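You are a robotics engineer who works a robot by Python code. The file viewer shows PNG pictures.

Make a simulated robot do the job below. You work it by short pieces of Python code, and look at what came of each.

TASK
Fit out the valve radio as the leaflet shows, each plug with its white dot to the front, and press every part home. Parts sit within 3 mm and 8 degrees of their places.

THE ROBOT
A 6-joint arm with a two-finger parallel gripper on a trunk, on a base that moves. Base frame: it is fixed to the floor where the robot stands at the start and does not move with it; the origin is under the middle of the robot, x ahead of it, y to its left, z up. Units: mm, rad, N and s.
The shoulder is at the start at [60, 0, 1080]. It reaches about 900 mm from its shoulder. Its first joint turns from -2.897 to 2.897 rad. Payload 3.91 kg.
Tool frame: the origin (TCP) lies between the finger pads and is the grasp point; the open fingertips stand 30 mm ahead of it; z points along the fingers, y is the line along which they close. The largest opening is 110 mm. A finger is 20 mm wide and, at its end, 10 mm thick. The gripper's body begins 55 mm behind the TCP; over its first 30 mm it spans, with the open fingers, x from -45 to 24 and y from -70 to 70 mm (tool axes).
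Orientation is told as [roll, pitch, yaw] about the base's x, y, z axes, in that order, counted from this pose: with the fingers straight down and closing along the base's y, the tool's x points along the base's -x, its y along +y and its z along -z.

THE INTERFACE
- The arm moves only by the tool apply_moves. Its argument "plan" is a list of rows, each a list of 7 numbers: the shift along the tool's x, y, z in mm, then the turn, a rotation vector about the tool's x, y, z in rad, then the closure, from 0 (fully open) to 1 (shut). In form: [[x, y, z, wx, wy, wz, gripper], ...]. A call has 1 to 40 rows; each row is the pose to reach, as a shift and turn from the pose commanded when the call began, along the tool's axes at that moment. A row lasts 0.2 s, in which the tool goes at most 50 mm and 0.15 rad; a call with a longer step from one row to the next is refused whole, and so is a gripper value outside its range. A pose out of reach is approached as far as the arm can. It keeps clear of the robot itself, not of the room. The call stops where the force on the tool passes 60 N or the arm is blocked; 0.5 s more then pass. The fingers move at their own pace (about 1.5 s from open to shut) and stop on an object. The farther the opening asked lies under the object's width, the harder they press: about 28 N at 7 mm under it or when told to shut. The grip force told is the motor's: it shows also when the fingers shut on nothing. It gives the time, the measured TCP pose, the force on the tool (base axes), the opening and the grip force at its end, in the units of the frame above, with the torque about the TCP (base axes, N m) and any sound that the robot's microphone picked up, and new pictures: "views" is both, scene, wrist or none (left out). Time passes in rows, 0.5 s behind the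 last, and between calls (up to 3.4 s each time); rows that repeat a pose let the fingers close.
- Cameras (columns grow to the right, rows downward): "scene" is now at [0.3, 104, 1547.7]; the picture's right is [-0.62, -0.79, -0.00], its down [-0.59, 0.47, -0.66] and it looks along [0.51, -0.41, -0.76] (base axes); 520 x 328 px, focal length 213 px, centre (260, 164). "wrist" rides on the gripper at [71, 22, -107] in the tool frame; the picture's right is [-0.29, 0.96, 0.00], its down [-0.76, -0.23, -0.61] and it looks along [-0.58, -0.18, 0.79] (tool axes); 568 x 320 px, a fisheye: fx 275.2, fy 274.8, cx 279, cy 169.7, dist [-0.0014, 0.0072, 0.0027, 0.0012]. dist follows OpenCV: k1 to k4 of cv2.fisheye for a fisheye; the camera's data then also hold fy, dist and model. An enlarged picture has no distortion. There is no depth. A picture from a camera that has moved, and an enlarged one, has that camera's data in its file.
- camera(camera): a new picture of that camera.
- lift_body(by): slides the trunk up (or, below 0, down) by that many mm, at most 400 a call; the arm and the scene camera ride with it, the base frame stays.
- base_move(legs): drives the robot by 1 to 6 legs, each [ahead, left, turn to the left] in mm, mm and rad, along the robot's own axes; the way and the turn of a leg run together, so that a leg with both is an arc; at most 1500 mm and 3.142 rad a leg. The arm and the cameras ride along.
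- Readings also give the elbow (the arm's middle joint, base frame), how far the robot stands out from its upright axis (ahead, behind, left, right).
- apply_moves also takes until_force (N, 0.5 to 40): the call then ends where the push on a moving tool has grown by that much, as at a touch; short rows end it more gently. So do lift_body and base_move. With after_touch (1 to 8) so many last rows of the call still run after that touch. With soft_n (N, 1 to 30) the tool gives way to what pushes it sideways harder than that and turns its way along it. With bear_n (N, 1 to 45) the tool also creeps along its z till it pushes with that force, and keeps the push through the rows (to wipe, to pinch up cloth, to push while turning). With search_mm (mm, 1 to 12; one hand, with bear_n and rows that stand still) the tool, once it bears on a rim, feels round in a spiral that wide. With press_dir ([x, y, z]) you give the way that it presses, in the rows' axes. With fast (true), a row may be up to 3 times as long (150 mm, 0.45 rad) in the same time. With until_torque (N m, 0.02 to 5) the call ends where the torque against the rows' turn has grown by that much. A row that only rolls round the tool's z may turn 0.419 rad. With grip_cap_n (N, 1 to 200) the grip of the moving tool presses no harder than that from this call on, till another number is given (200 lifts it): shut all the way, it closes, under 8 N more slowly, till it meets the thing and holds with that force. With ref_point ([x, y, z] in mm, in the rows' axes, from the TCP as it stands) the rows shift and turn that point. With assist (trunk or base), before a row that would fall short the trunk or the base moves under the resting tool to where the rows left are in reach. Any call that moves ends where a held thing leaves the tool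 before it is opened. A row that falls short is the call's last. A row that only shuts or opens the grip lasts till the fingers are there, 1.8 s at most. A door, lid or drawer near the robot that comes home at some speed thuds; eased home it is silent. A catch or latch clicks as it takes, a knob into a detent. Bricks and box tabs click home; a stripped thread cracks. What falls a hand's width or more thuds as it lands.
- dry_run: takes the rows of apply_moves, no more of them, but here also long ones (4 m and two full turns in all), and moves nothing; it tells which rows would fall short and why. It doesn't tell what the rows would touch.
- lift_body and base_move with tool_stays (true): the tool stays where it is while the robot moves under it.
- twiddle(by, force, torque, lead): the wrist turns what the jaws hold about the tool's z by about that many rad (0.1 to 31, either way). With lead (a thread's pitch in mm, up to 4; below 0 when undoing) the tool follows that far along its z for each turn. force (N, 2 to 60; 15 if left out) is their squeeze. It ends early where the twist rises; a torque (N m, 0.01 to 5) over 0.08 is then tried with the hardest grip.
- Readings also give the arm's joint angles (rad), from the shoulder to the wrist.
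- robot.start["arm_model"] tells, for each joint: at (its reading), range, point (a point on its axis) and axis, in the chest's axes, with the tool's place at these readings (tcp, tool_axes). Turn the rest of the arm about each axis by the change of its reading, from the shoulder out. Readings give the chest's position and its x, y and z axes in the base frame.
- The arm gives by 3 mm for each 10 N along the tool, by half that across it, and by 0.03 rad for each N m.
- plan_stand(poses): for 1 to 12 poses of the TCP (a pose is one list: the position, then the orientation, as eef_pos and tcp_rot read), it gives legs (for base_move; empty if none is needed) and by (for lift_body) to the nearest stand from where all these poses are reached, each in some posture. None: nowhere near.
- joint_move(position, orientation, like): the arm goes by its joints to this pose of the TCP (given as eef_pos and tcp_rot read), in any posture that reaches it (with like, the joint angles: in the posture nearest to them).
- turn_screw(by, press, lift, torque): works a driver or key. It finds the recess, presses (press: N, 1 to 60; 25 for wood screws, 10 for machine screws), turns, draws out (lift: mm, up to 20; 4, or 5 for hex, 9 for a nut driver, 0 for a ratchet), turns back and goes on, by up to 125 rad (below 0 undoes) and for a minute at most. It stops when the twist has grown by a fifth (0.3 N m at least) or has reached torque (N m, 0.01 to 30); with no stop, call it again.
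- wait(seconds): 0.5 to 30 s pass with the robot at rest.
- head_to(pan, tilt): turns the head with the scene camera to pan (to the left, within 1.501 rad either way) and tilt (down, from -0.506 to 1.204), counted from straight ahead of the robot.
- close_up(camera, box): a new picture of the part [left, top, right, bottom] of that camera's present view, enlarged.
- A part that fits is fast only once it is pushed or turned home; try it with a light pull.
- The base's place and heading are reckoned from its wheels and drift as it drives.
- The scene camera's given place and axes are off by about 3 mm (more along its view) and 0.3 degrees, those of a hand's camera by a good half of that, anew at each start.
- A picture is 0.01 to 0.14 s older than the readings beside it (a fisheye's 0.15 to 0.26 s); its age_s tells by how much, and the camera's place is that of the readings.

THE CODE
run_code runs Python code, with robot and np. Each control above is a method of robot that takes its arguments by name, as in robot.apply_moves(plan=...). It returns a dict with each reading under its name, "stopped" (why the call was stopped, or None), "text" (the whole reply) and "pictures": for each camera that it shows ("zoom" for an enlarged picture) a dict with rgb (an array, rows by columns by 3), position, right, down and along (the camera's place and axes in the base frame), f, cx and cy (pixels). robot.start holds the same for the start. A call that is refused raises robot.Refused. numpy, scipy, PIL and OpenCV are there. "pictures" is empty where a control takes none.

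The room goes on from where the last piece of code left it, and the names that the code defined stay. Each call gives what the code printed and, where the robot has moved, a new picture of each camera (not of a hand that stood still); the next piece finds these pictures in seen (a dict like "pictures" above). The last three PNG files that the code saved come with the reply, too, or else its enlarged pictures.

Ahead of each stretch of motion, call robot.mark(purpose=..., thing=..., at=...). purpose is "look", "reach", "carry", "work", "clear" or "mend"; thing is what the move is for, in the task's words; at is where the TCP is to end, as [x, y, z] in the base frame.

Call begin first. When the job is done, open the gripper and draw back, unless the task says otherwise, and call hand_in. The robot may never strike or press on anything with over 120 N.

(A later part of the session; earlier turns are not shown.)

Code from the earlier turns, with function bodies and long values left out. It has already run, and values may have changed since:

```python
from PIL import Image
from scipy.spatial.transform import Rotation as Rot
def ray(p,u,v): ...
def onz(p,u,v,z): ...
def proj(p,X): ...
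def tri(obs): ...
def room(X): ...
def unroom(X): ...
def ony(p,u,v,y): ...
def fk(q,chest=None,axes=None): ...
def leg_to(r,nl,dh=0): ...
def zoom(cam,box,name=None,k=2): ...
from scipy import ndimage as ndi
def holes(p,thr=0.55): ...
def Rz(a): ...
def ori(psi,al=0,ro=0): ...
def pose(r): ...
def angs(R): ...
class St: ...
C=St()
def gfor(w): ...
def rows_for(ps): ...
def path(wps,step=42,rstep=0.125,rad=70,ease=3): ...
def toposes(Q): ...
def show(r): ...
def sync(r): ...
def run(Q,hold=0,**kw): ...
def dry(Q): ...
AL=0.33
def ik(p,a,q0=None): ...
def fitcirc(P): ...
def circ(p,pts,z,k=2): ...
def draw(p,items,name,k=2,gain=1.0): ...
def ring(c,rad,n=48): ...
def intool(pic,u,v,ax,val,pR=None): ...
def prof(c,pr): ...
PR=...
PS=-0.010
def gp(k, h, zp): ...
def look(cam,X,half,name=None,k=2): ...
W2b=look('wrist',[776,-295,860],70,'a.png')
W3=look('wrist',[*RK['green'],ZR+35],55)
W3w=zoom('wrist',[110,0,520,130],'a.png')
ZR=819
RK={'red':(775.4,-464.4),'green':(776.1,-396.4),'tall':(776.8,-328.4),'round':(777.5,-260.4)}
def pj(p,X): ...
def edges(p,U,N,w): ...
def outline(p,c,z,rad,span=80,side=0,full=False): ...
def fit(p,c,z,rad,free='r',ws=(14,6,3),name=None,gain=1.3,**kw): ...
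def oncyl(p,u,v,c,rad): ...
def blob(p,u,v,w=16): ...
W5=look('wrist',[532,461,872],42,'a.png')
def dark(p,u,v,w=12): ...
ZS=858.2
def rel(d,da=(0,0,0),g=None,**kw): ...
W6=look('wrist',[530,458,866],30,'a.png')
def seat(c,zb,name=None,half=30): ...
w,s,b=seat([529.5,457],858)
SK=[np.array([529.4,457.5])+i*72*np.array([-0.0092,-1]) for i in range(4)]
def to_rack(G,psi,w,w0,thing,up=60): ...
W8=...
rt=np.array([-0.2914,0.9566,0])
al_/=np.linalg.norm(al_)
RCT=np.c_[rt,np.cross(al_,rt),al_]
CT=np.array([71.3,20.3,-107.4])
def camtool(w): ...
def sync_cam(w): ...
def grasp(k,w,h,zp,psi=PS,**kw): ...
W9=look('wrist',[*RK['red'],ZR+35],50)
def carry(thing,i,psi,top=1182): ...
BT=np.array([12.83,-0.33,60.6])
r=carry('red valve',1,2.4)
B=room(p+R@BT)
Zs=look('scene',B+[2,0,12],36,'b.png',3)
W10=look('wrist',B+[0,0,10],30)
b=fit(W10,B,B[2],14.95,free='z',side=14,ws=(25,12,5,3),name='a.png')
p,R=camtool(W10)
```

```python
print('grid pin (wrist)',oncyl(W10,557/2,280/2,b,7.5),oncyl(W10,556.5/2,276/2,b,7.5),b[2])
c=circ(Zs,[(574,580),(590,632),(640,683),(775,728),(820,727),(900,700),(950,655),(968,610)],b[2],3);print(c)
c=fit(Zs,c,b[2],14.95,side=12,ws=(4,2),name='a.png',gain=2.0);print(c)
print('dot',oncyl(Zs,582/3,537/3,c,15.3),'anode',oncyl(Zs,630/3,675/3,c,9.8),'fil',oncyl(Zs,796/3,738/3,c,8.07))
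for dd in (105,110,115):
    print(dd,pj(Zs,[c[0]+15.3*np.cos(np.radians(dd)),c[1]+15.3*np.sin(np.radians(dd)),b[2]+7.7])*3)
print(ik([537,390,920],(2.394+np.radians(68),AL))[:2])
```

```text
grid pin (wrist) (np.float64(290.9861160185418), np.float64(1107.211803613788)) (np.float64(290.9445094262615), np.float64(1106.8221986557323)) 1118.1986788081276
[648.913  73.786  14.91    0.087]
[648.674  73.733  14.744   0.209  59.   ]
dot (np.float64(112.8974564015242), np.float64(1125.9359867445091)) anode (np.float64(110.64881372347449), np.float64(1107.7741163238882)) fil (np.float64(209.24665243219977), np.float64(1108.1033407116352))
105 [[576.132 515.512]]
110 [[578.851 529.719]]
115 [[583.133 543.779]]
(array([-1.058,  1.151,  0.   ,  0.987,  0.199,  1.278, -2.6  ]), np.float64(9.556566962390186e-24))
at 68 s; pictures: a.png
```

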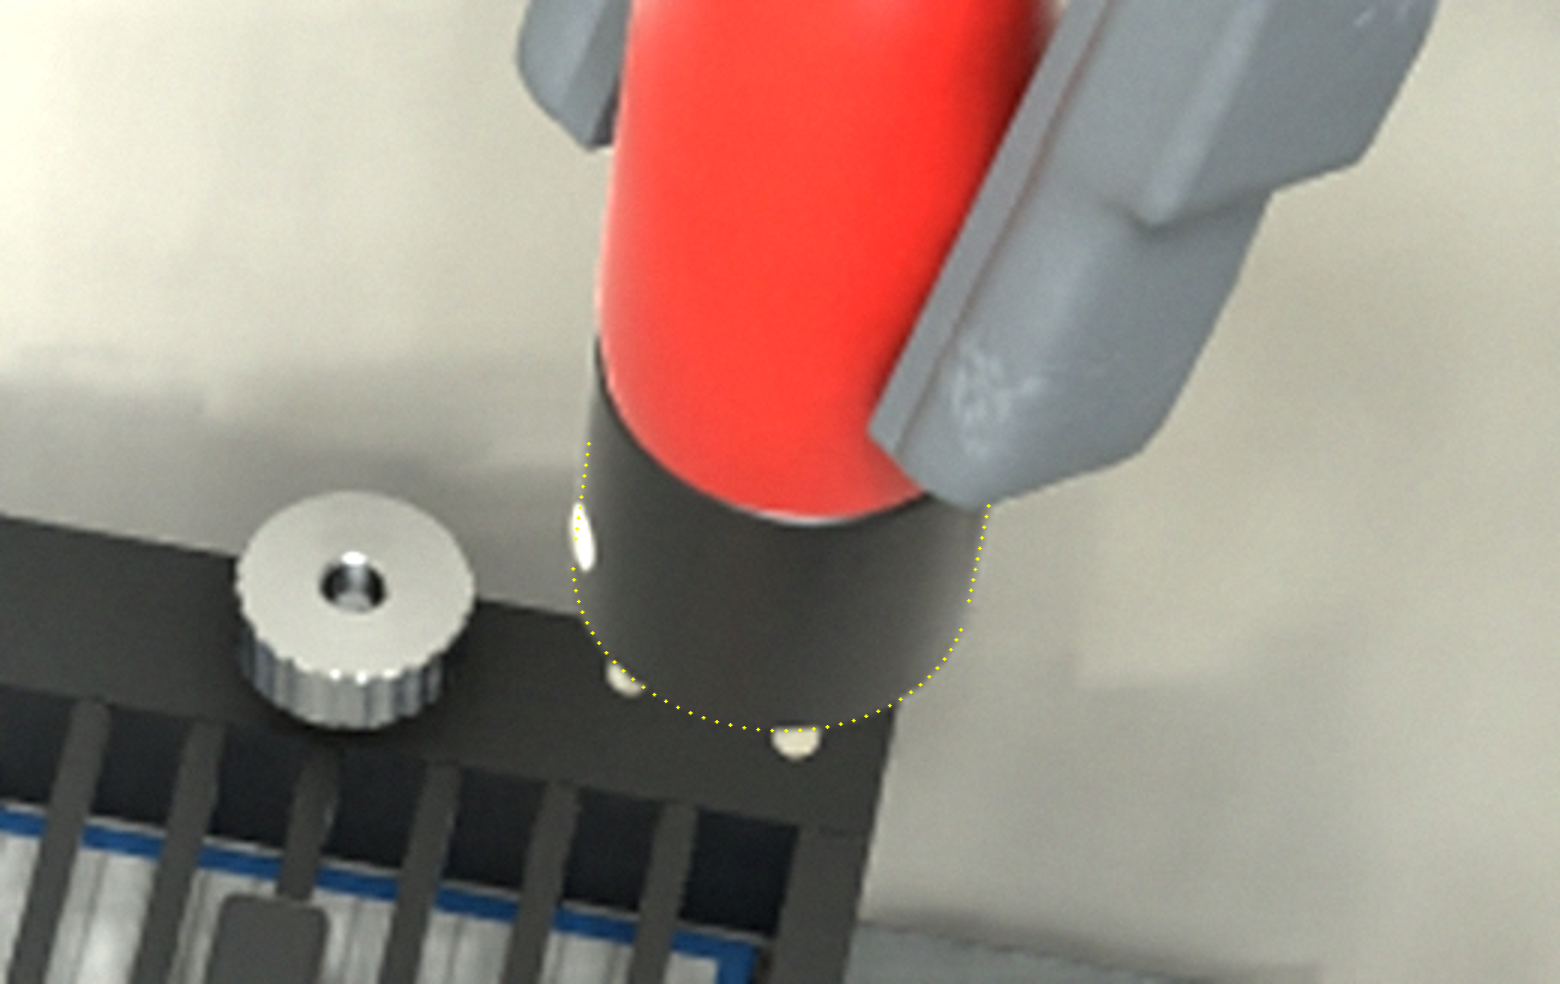

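```python
def hover(i,w,b,dot,h=17,tilt=None):
    sync_cam(w);bt=C.R.T@(unroom(b[:3])-C.p)
    a=(C.a[0]+np.radians(179.5-dot),*(tilt or (AL,0)))
    H=room(unroom([*SK[i],ZS+h])-ori(*a)@bt)
    Q=path([(H+[0,0,130],a,1),(H,a,1)],step=36,rad=60,ease=4)
    t=robot.dry_run(plan=rows_for(toposes(Q)))['text'];print(len(Q),t,a);assert 'every row' in t
    return run(Q,hold=3)
r=hover(1,W10,b,111.6)
w,s,b=seat(SK[1],ZS+17,'a.png')
Zs=look('scene',[SK[1][0]+3,SK[1][1],872],35,'b.png',3)
```

```text
17 every row is in reach (np.float64(3.5791883037711036), 0.33, 0)
t 72.3 tcp [535.1 386.8 934.2] ang [-2.704  0.327  0.002] F [-0.1 -0.6 -0.3] T [-0.02 -0.   -0.02] gap 29.5 gf 27.7 stop None q [-1.058, 1.11, 0.0, 1.021, 0.197, 1.285, -2.597]
  > mean force: [-0.2, 0.18, -0.31]
  > joints allow a turn about the tool's z of: [5.585, -0.349]
socket [526.361 387.43  851.27    0.711  39.   ] plug [529.966 383.094 875.911   0.233  61.   ] 
 offset [ 3.604 -4.336] gap 23.24
at 72 s; pictures: scene, wrist, a.png, b.png
```

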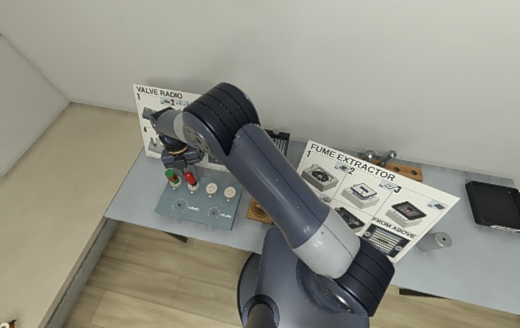

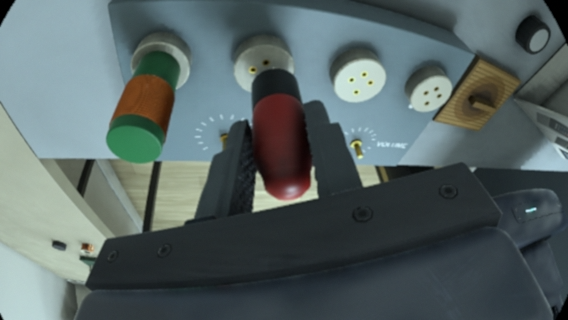

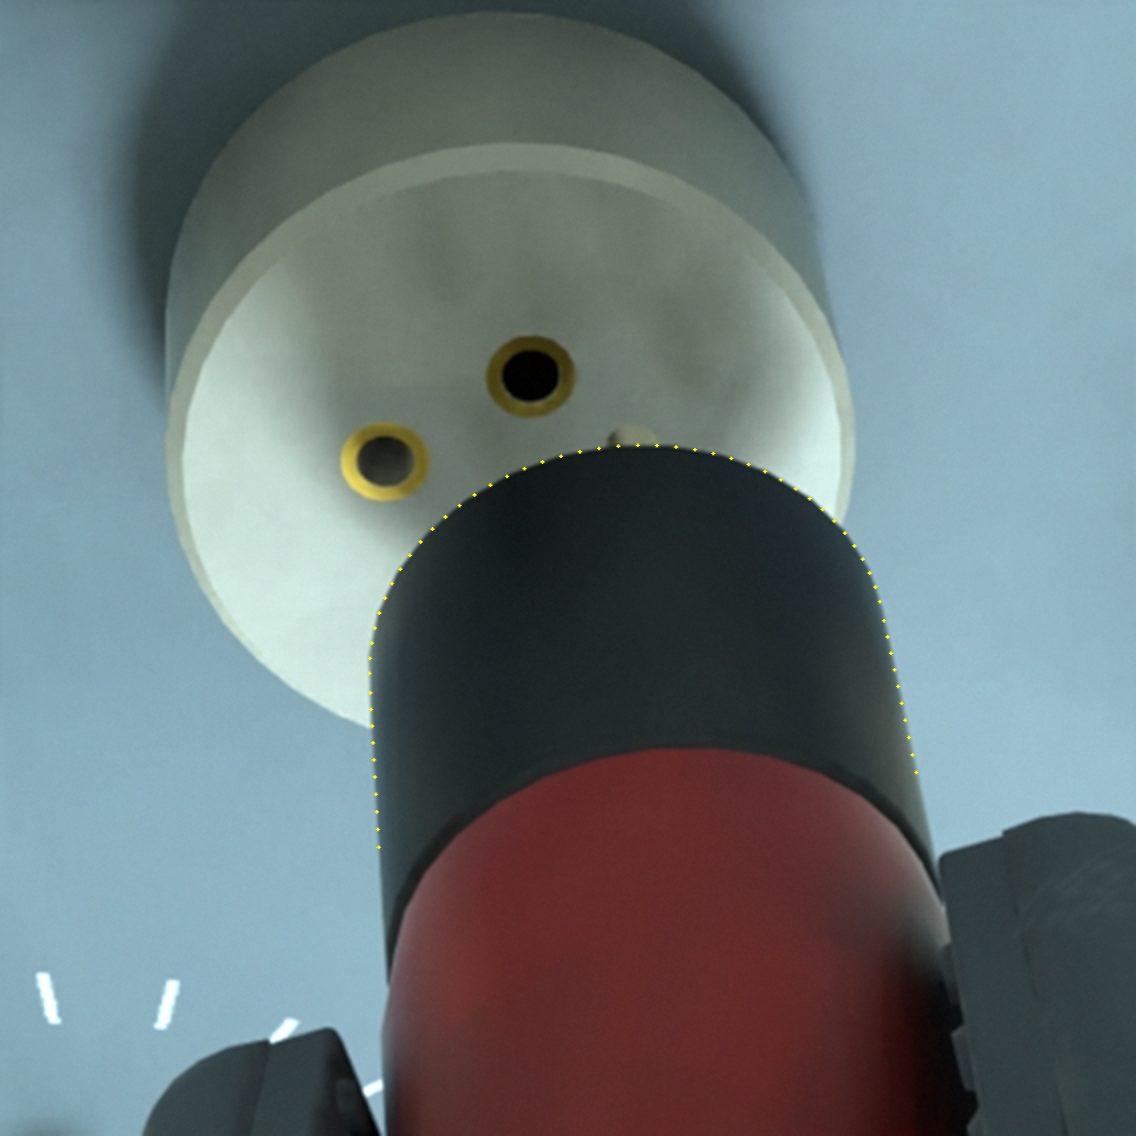

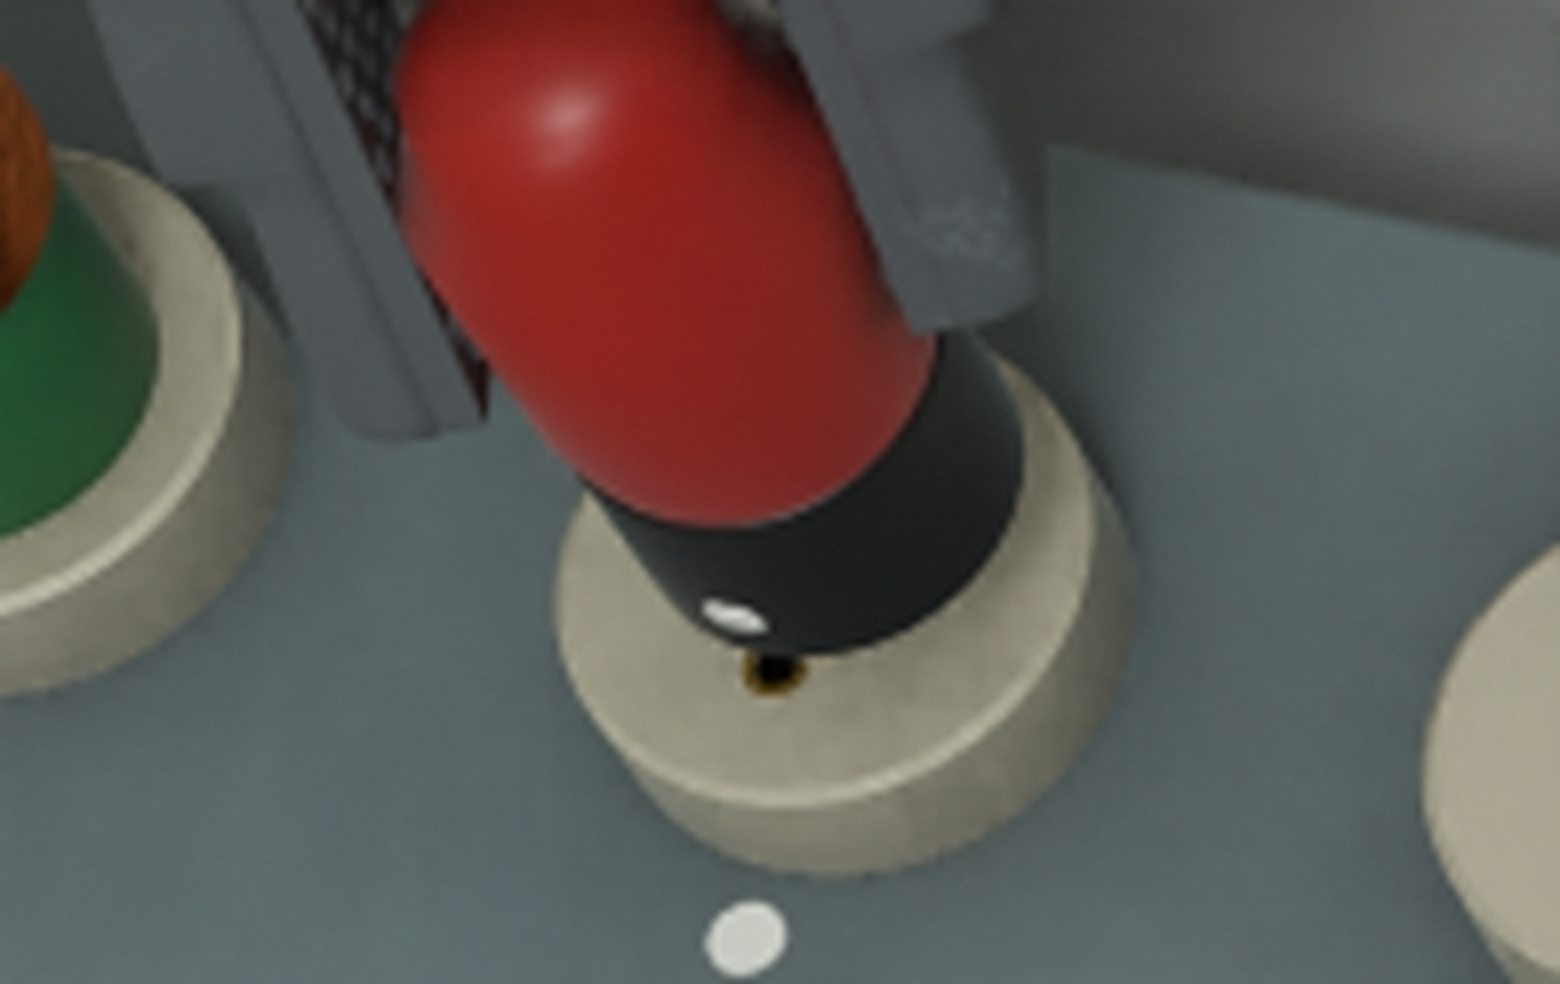

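```python
HP={'g':np.array([7.5,-.07]),'l':np.array([1.12,7.99]),'r':np.array([0.98,-8.01]),'a':np.array([-9.7,.09])}
def solve(w,hw,b,zs,hs,ps):
    def sock(p,h,k,ww): return np.mean([room(onz(p,*dark(p,u/k,v/k,ww),ZS))[:2]-HP[n] for n,(u,v) in h.items()],0)
    sw=sock(w,hw,2,24);ss=sock(zs,hs,3,12) if isinstance(hs,dict) else hs
    c=circ(zs,ps,b[2],3);c=fit(zs,c,b[2],14.95,ws=(4,2),span=70)
    v=room(zs['position'])[:2]-c[:2];c2=c[:2]+(c[2]-14.9)*v/np.linalg.norm(v)
    def sl(p,X,z): o=room(p['position']);return (o+(np.array(X)-o)*(z-o[2])/(X[2]-o[2]))[:2]
    for dz in (-1,-.5,0,.5,1):
        z=b[2]+dz;print(round(z-ZS,2),'wrist',sl(w,b[:3],z)-sw,'scene',sl(zs,[*c2,b[2]],z)-ss)
    print('sock',sw,ss,'scene plug',c);return c2
ss=circ(Zs,[(557,600),(600,718),(680,781),(790,803),(940,758),(1060,636),(1092,530)],ZS-.6,3);print(ss,room(onz(Zs,774/3,667/3,ZS))[:2]-HP['a'])
c=solve(w,{'g':(531,376),'l':(386,461)},b,Zs,room(onz(Zs,774/3,667/3,ZS))[:2]-HP['a'],[(680,605),(730,643),(810,655),(910,625),(990,556),(1024,460)])
print(oncyl(Zs,734/3,617/3,c,15.3),oncyl(w,632/2,441/2,b,7.5))
```

```text
[532.623 386.249  20.833   0.094] [532.344 386.43 ]
16.71 wrist [-0.354 -5.629] scene [ 0.075 -5.616]
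17.21 wrist [ 0.031 -5.53 ] scene [-0.116 -5.83 ]
17.71 wrist [ 0.417 -5.43 ] scene [-0.307 -6.043]
18.21 wrist [ 0.803 -5.33 ] scene [-0.497 -6.256]
18.71 wrist [ 1.188 -5.231] scene [-0.688 -6.47 ]
sock [529.549 388.524] [532.344 386.43 ] scene plug [532.025 380.373  14.881   0.007  41.   ]
(np.float64(181.02269930186432), np.float64(883.7630624190245)) (np.float64(359.33282268516643), np.float64(864.4670051385763))
at 72 s; pictures: none, as the robot has not moved
```

```python
def fine(i,sw,bz,names,name='a.png'):
    w=look('wrist',[SK[i][0],SK[i][1],ZS+9],30,name)
    b=fit(w,sw,bz,14.95,free='z',side=14,ws=(30,14,5,3))
    g=ndi.gaussian_filter(w['rgb'].astype(float),(1,1,0));out=[]
    yel=(g[...,0]+g[...,1])/2-g[...,2]>0.42*(g[...,0]+g[...,1])/2
    for n in names:
        u=pj(w,[*(sw+HP[n]),ZS])[0];yy,xx=np.nonzero(yel);m=np.hypot(xx-u[0],yy-u[1])<42
        c=room(onz(w,(xx[m].min()+xx[m].max())/2+.5,yy[m].min()+(xx[m].max()-xx[m].min())*.46,ZS))
        h=fit(w,c,ZS,2.7,span=88,ws=(4,2));out.append(h[:2]-HP[n]);print(n,h,h[:2]-HP[n])
    s=np.mean(out,0);print('plug',b,'offset',b[:2]-s,'height',b[2]-ZS);return w,s,b
r=run(rel([0.1,5.6,-2.5],step=3,ease=2),hold=2)
w,s,b=fine(1,np.array([529.5,388.5]),873,'gl')
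```

```text
t 73.6 tcp [535.3 393.7 933.5] ang [-2.705  0.329  0.002] F [-0.2 -0.3 -0.2] T [-0.01 -0.01 -0.02] gap 29.5 gf 27.6 stop None q [-1.065, 1.127, 0.0, 0.986, 0.197, 1.299, -2.588]
  > mean force: [-0.39, -0.14, -0.18]
  > joints allow a turn about the tool's z of: [5.585, -0.349]
code38:13: RuntimeWarning: invalid value encountered in arccos
  w=room(p['position'])[:2]-c[:2];a0=np.arctan2(w[1],w[0]);am=np.arccos(min(.99,rad/np.linalg.norm(w)))
g [537.642 389.055   2.605   0.033  41.   ] [530.142 389.125]
l [531.188 397.156   2.673   0.052  37.   ] [530.068 389.166]
plug [529.965 390.139 873.02    0.202  61.   ] offset [-0.14   0.993] height 14.819929816454874
at 74 s; pictures: scene, wrist, a.png
```

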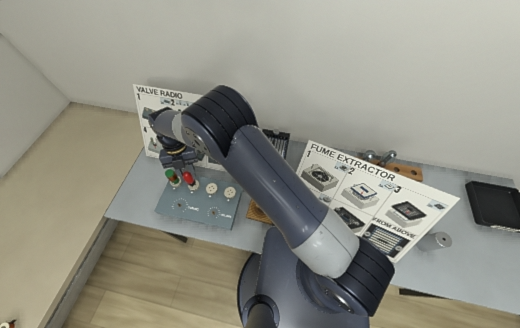

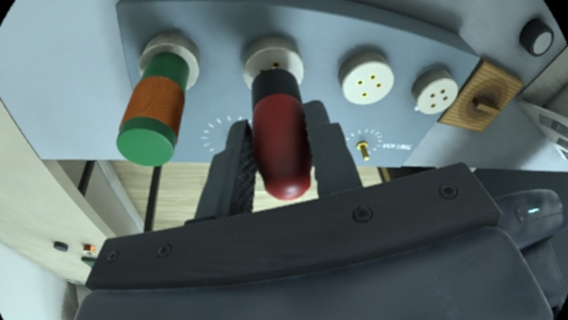

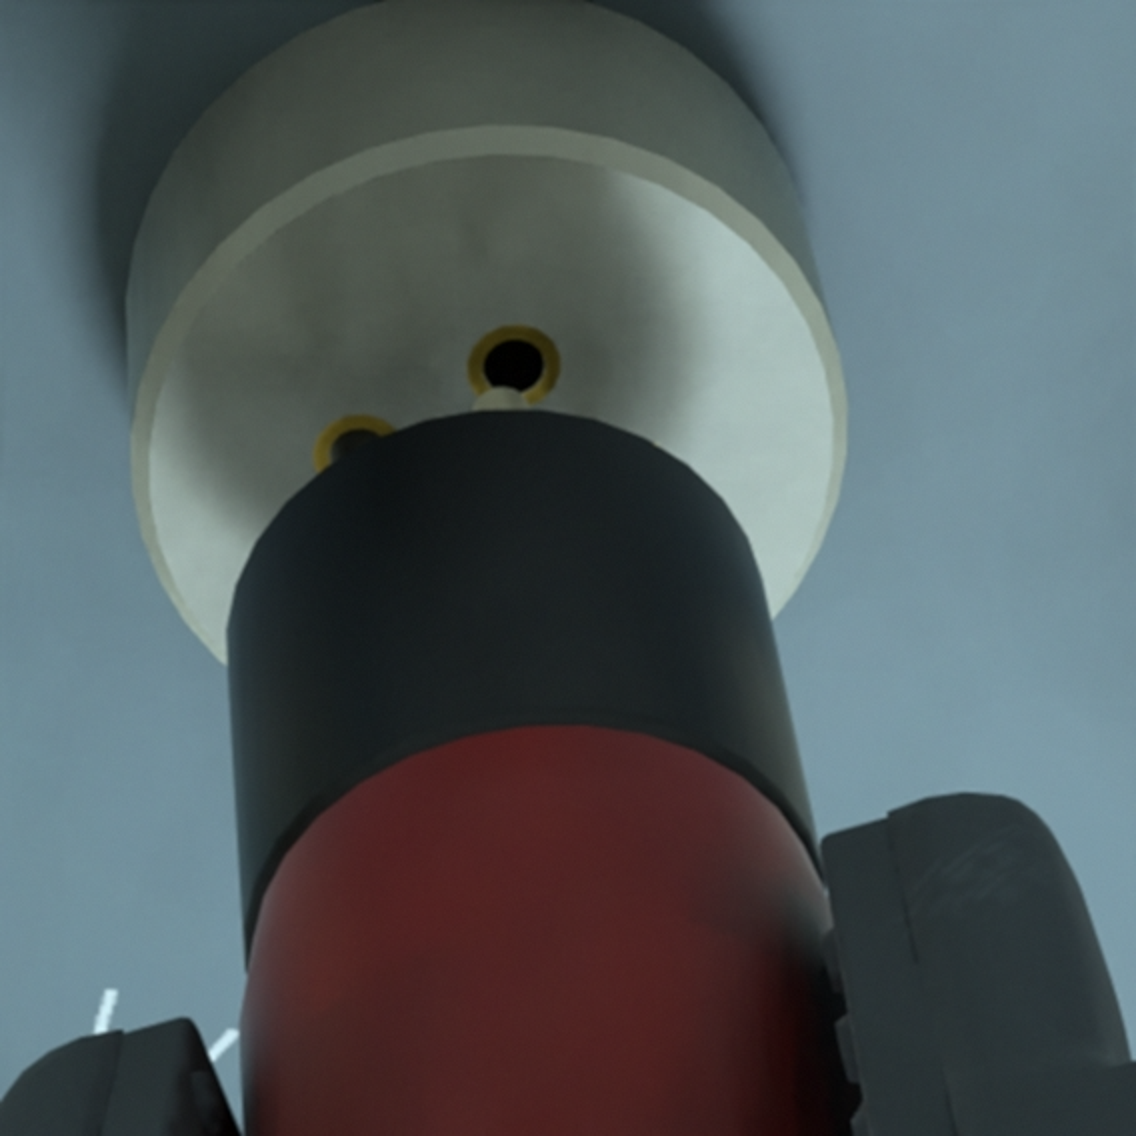

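```python
def insert(thing,off,height):
    z0=C.r['eef_pos'][2]
    robot.mark(purpose='work',thing=thing,at=(np.array(C.r['eef_pos'])-[0,0,height]).tolist())
    P=room(C.p)-[off[0],off[1],0]
    r=run(path([(P+[0,0,-.8],C.a,1),(P+[0,0,-height-2],C.a,1)],step=1.6,rad=0.3,ease=2),until_force=6)
    left=height-(z0-r['eef_pos'][2]);print('left',left)
    if left<8.5: r=run(rel([0,0,-left-10],step=1.6,ease=1),until_force=27)
    return r
r=insert('red valve',(-0.35,0.9),14.5)
w,s,b=seat([530,389],ZS,'a.png')
```

```text
t 75.9 tcp [535.1 391.6 923.5] ang [-2.709  0.332  0.002] F [-1.2 -1.1 -0.6] T [-0.05  0.11 -0.17] gap 29.5 gf 27.8 stop stopped in row 9: the force on the tool changed by as much as was asked; the commanded pose now lies on the row's line, as far along as the tool got q [-1.061, 1.143, 0.0, 0.988, 0.201, 1.285, -2.592]
  > joints allow a turn about the tool's z of: [5.585, -0.349]
  > stopped in row 9: the force on the tool changed by as much as was asked; the commanded pose now lies on the row's line, as far along as the tool got
left 4.5
t 78.2 tcp [534.6 392.2 916.8] ang [-2.708  0.335  0.003] F [-2.6 -5.8 18.6] T [-0.29  0.25 -0.12] gap 29.5 gf 27.8 stop None q [-1.061, 1.166, 0.0, 0.969, 0.202, 1.29, -2.592]
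  > joints allow a turn about the tool's z of: [5.585, -0.349]
  > heard: snap
socket [529.862 388.982 859.832   0.875  37.   ] plug [530.123 389.053 858.474   0.221  61.   ] 
 offset [0.261 0.071] gap -2.76
at 78 s; pictures: scene, wrist, a.png
```

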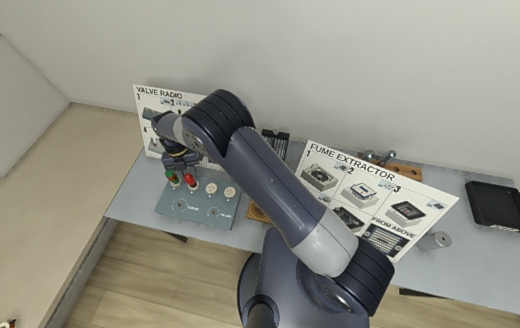

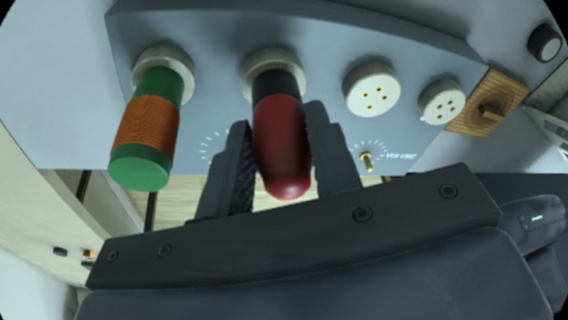

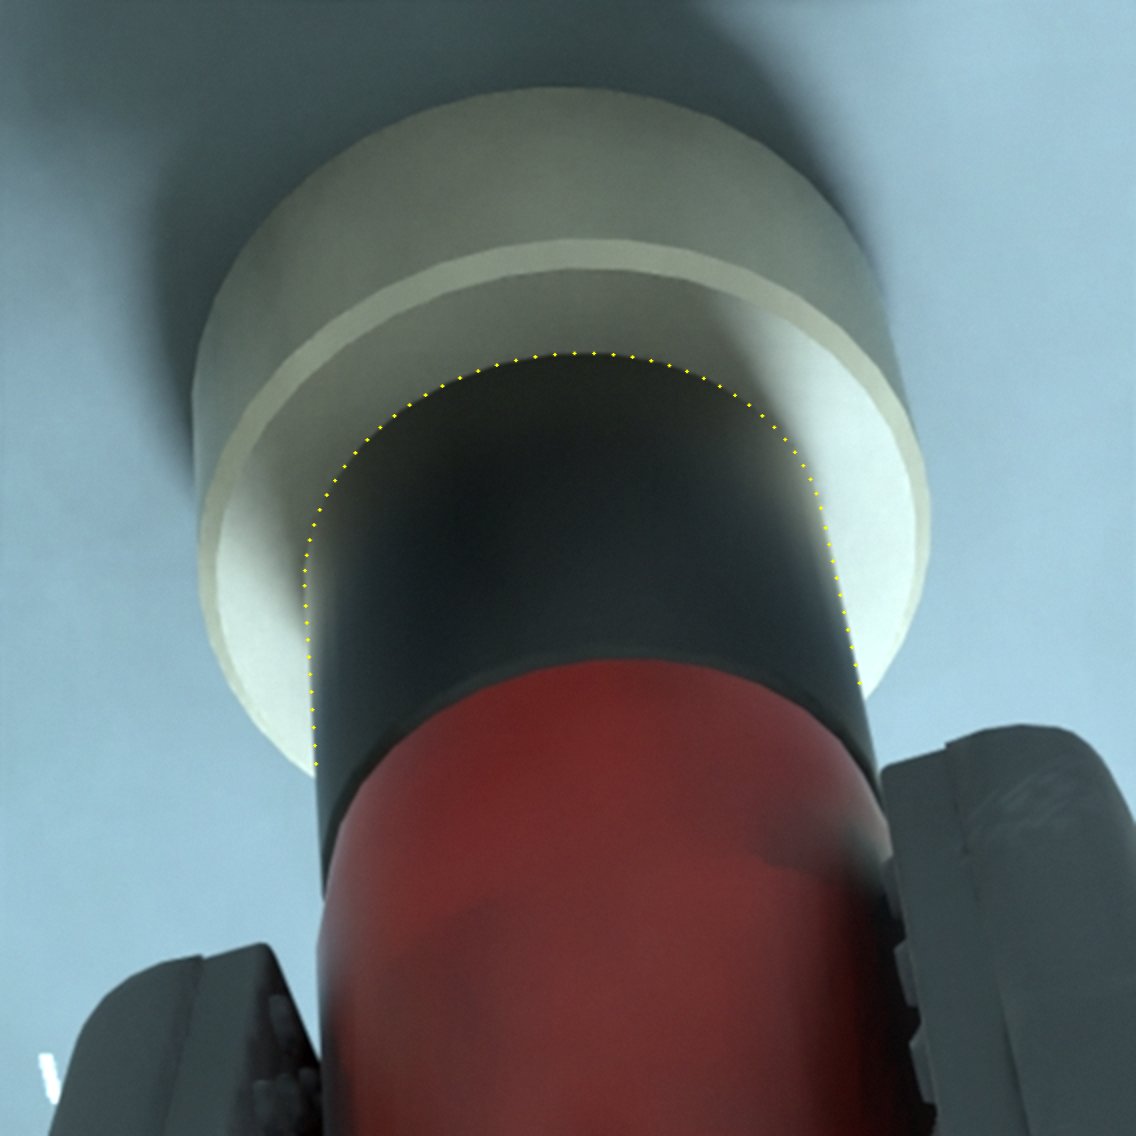

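```python
def pull(n=4):
    z0=C.r['eef_pos'][2];f=C.r['ft_force'][2]
    r=run(rel([0,0,f*0.455+n*.3],step=4,ease=2),hold=2);print('rose',r['eef_pos'][2]-z0);return r
r=pull()
def dirn(p,a,b,z,k=2):
    A,B=room(onz(p,a[0]/k,a[1]/k,z)),room(onz(p,b[0]/k,b[1]/k,z));d=B-A;return A,B,round(np.linalg.norm(d),1),round(np.degrees(np.arctan2(d[1],d[0])),1)
print('round',dirn(W3w,(910,635),(993,600),858),dirn(W3w,(910,635),(910,657),858))
print('round',dirn(W2b,(580,587),(692,526),852),dirn(W2b,(580,587),(581,623),852))
print('tall',dirn(W3w,(630,705),(648,690),856),dirn(W3w,(648,690),(690,708),856))
print('tall',dirn(W2b,(160,710),(190,673),850),dirn(W2b,(190,673),(252,708),850))
draw(W2b,[],'a.png',3,1.9);Image.open('a.png').crop((100,650,1500,1600)).save('a.png')
```

```text
t 79.5 tcp [534.4 392.  916.9] ang [-2.708  0.333  0.005] F [-1.3 -1.9 -2.6] T [-0.12  0.08 -0.11] gap 29.5 gf 27.9 stop None q [-1.063, 1.157, 0.0, 0.983, 0.201, 1.281, -2.592]
  > mean force: [-2.15, -1.47, -3.0]
  > joints allow a turn about the tool's z of: [5.585, -0.349]
rose 0.10000000000002274
round (array([ 775.583, -268.612,  858.   ]), array([ 772.014, -253.396,  858.   ]), np.float64(15.6), np.float64(103.2)) (array([ 775.583, -268.612,  858.   ]), array([ 783.18 , -265.211,  858.   ]), np.float64(8.3), np.float64(24.1))
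round (array([ 776.272, -265.408,  852.   ]), array([ 771.936, -250.492,  852.   ]), np.float64(15.5), np.float64(106.2)) (array([ 776.272, -265.408,  852.   ]), array([ 782.985, -263.256,  852.   ]), np.float64(7.1), np.float64(17.8))
tall (array([ 774.066, -333.729,  856.   ]), array([ 770.666, -329.396,  856.   ]), np.float64(5.5), np.float64(128.1)) (array([ 770.666, -329.396,  856.   ]), array([ 781.461, -317.472,  856.   ]), np.float64(16.1), np.float64(47.8))
tall (array([ 775.493, -333.216,  850.   ]), array([ 770.404, -327.919,  850.   ]), np.float64(7.3), np.float64(133.9)) (array([ 770.404, -327.919,  850.   ]), array([ 780.828, -317.052,  850.   ]), np.float64(15.1), np.float64(46.2))
at 80 s; pictures: scene, wrist, a.png
```

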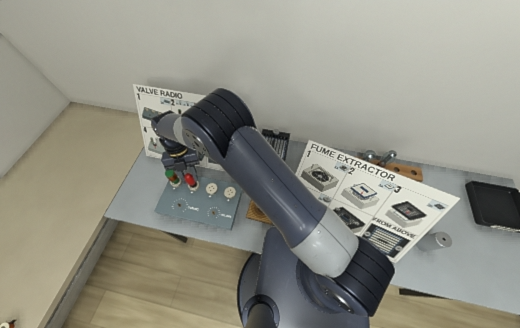

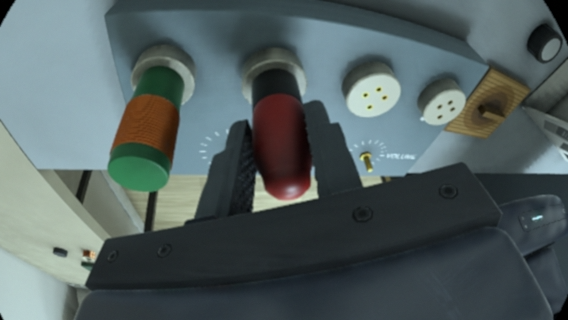

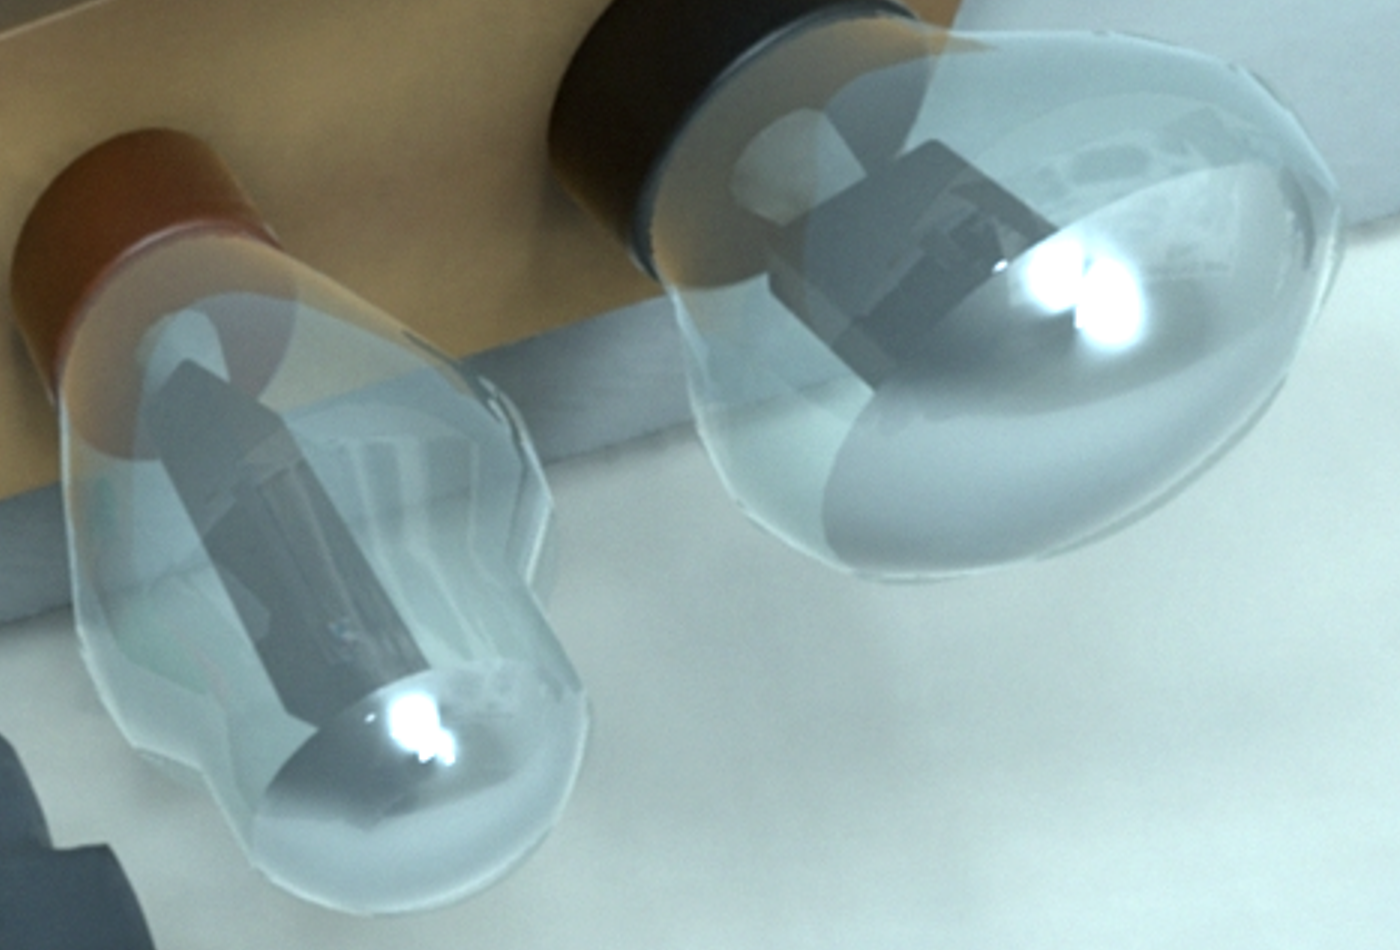

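```python
def gp2(k,h,zp,psi): return np.array([RK[k][0]-zp*np.sin(AL)*np.cos(psi),RK[k][1]-zp*np.sin(AL)*np.sin(psi),ZR+h+zp*np.cos(AL)])
ZR=818
G=gp2('round',64,17,-0.45)
r=to_rack(G,-0.45,55,46,('red valve','round valve'),up=70)
W11=look('wrist',[*RK['round'],ZR+25],50)
b=fit(W11,RK['round'],ZR,14.95,free='z',side=14,ws=(25,12,5,3),name='a.png');print(b)
W11w=look('wrist',[777,-290,ZR+60],75)
PR['round']=[(0,14.95),(22,14.95),(56,22),(64,22.5),(76,19.6),(87,.5)]
PR['tall']=[(0,14.95),(22,14.95),(66,22.5),(76,22.5),(90,15),(100,15),(112,.5)]
draw(W11w,[(prof(b,PR['round']),(255,255,0)),(prof(b[:3]+[-.7,-68,0],PR['tall']),(255,255,0))],'b.png',2,1.3)
Zs=look('scene',[533,420,885],80,'c.png',2)
```

```text
t 80.3 tcp [536.6 393.  919.1] ang [-2.703  0.333 -0.001] F [ 0.3 -0.4 -0.6] T [-0.04  0.    0.01] gap 45.6 gf 0.0 stop None q [-1.059, 1.155, 0.0, 0.981, 0.202, 1.283, -2.599]
  > mean force: [-0.71, -0.4, -1.1]
  > joints allow a turn about the tool's z of: [5.585, -0.349]
36 would fall short: row 27 (row 27: joint 6 at its end (1 is at the shoulder); short by 15.0 mm and 3.613 rad; another posture of the arm reaches the last pose; with assist the robot looks for a place from which the rows are in reach)
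Traceback (most recent call last):
  File "code54", line 4, in <module>
    r=to_rack(G,-0.45,55,46,('red valve','round valve'),up=70)
  File "code45", line 11, in to_rack
    t=robot.dry_run(plan=rows_for(toposes(Q)))['text'];print(len(Q),t);assert 'every row' in t
                                                                              ^^^^^^^^^^^^^^^^
AssertionError
at 80 s; pictures: scene, wrist
```

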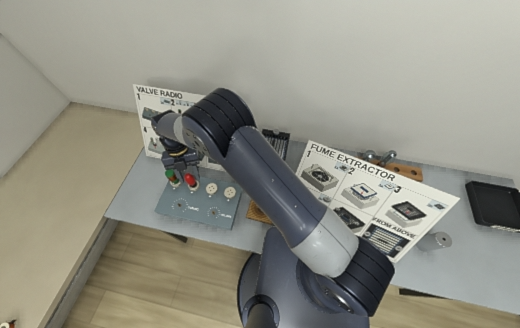

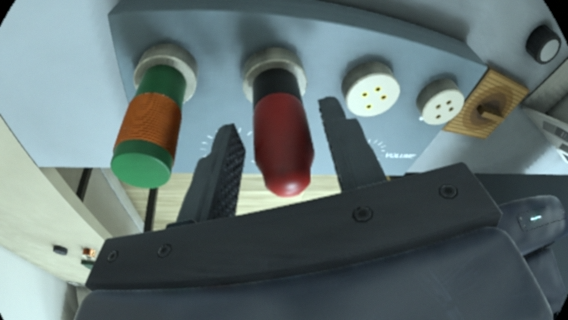

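```python
def rows_for(ps):
    out=[];last=np.zeros(3)
    for p,R,g in ps:
        v=Rot.from_matrix(C.R.T@R).as_rotvec();n=np.linalg.norm(v)
        if n>1e-6:
            v2=v*(1-2*np.pi/n)
            if np.linalg.norm(v2-last)<np.linalg.norm(v-last): v=v2
        last=v;out.append([*map(float,C.R.T@(p-C.p)),*map(float,v),float(g)])
    return out
def release(thing,w0,up=60):
    robot.mark(purpose='clear',thing=thing,at=(C.p+[0,0,up]).tolist())
    r=run(rel([0,0,-1],g=gfor(w0)));sync(r);return r
def to_rack(G,psi,w,thing,up=70,pre=60):
    robot.mark(purpose='reach',thing=thing,at=unroom(G).tolist())
    P=room(C.p);a=C.a[0]
    Q=path([(P+[0,0,up+50],C.a,C.g),([620,110,1160],(psi+(a-psi)*.52,AL),gfor(w)),([715,max(G[1]+110,-300),1160],(psi+(a-psi)*.12,AL),gfor(w)),
            ([G[0],G[1],1085],(psi,AL),gfor(w)),(G+[0,0,pre],(psi,AL),gfor(w))],step=45,rstep=.138,rad=[50,120,80,50])
    t=robot.dry_run(plan=rows_for(toposes(Q)))['text'];print(len(Q),t);assert 'every row' in t
    return run(Q,hold=2)
r=to_rack(G,-0.45,55,'round valve')
W11=look('wrist',[*RK['round'],ZR+25],50)
b=fit(W11,RK['round'],ZR,14.95,free='z',side=14,ws=(25,12,5,3),name='a.png');print(b)
W11w=look('wrist',[777,-290,ZR+60],75)
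PR['round']=[(0,14.95),(22,14.95),(56,22),(64,22.5),(76,19.6),(87,.5)]
PR['tall']=[(0,14.95),(22,14.95),(66,22.5),(76,22.5),(90,15),(100,15),(112,.5)]
draw(W11w,[(prof(b,PR['round']),(255,255,0)),(prof(b[:3]+[-.7,-68,0],PR['tall']),(255,255,0))],'b.png',2,1.3)
Zs=look('scene',[533,420,885],80,'c.png',2)
```

```text
36 every row is in reach
t 88.7 tcp [ 771.8 -260.6  959.1] ang [-0.454  0.327  0.004] F [ 0.3 -0.4 -0.3] T [ 0.    0.   -0.01] gap 54.2 gf 0.1 stop None q [0.333, 0.757, 0.0, 1.688, -0.101, 0.372, 0.215]
  > mean force: [0.0, 0.34, -0.33]
  > joints allow a turn about the tool's z of: [2.793, -3.142]
[ 777.591 -257.877  819.352    0.458   61.   ]
at 89 s; pictures: scene, wrist, a.png, b.png, c.png
```

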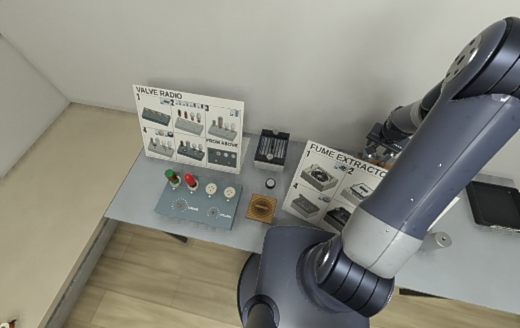

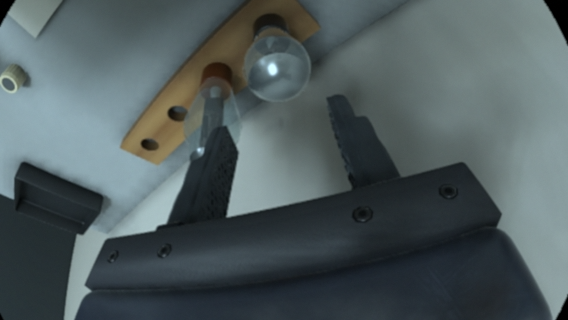

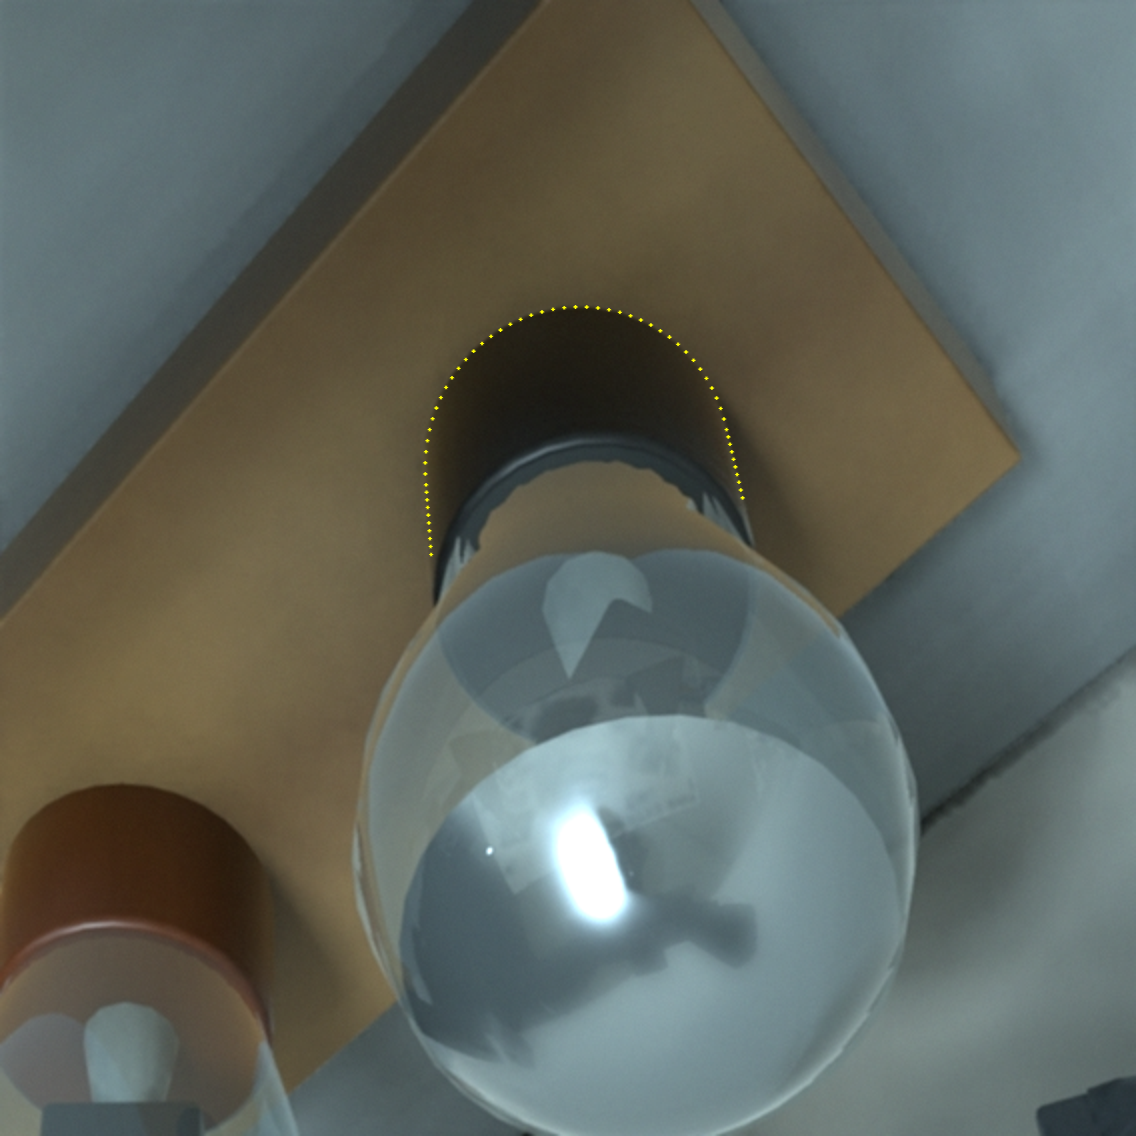

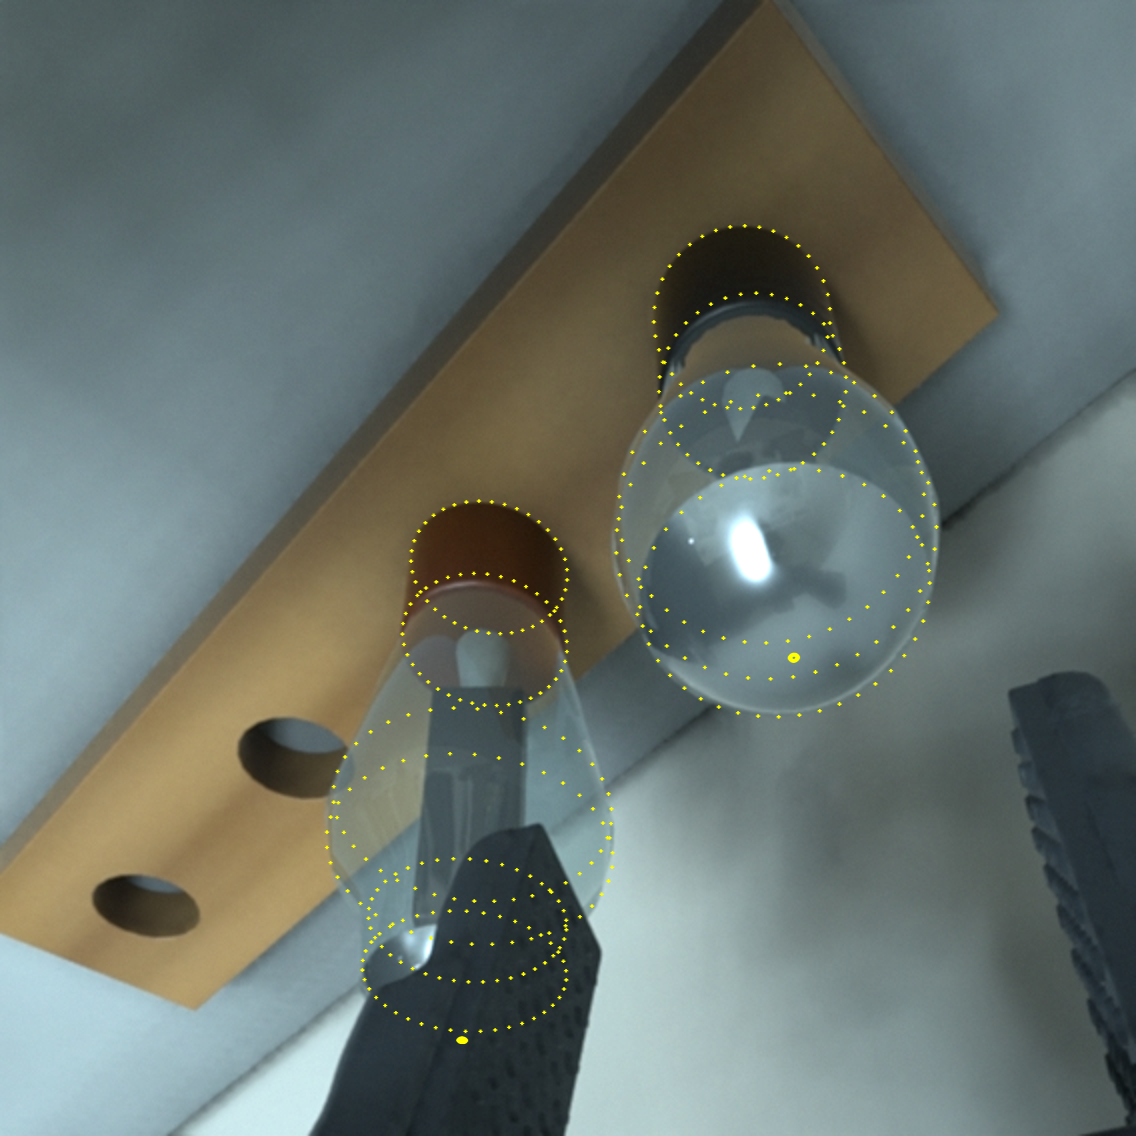

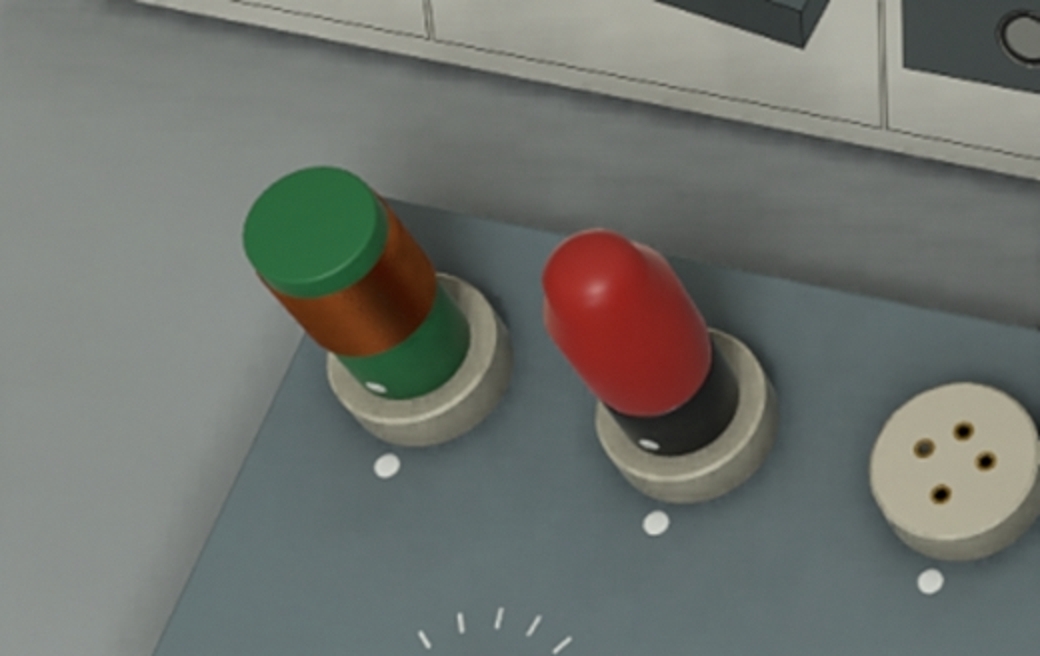

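```python
W11k=look('wrist',[580,-475,815],45)
r=grasp('round',W11,62,17,psi=-0.45)
W12=look('wrist',[*RK['round'],ZR+40],50)
b=fit(W12,RK['round'],ZR,14.95,free='z',side=14,ws=(25,12,5,3));print(b)
p,R=camtool(W12);BT=R.T@(unroom(b[:3])-p);print(BT,angs(R))
draw(W12,[(prof(b,PR['round']),(255,255,0))],'a.png',2,1.3)
```

```text
[ 777.591 -257.877  819.352    0.458   61.   ] [ 771.763 -259.256  959.606] [ 772.631 -255.481  897.435]
t 91.3 tcp [ 772.4 -254.6  897. ] ang [-0.449  0.333 -0.003] F [ 0.1 -0.4 -0.3] T [-0.02  0.03 -0.02] gap 44.1 gf 27.5 stop None q [0.319, 0.906, 0.0, 1.681, -0.199, 0.229, 0.321]
  > mean force: [-0.12, 0.17, 0.07]
  > joints allow a turn about the tool's z of: [2.618, -3.316]
[ 779.35  -257.608  816.904    0.225   61.   ]
[19.28  -1.317 78.516] [-0.446  0.335 -0.002]
at 91 s; pictures: scene, wrist, a.png
```

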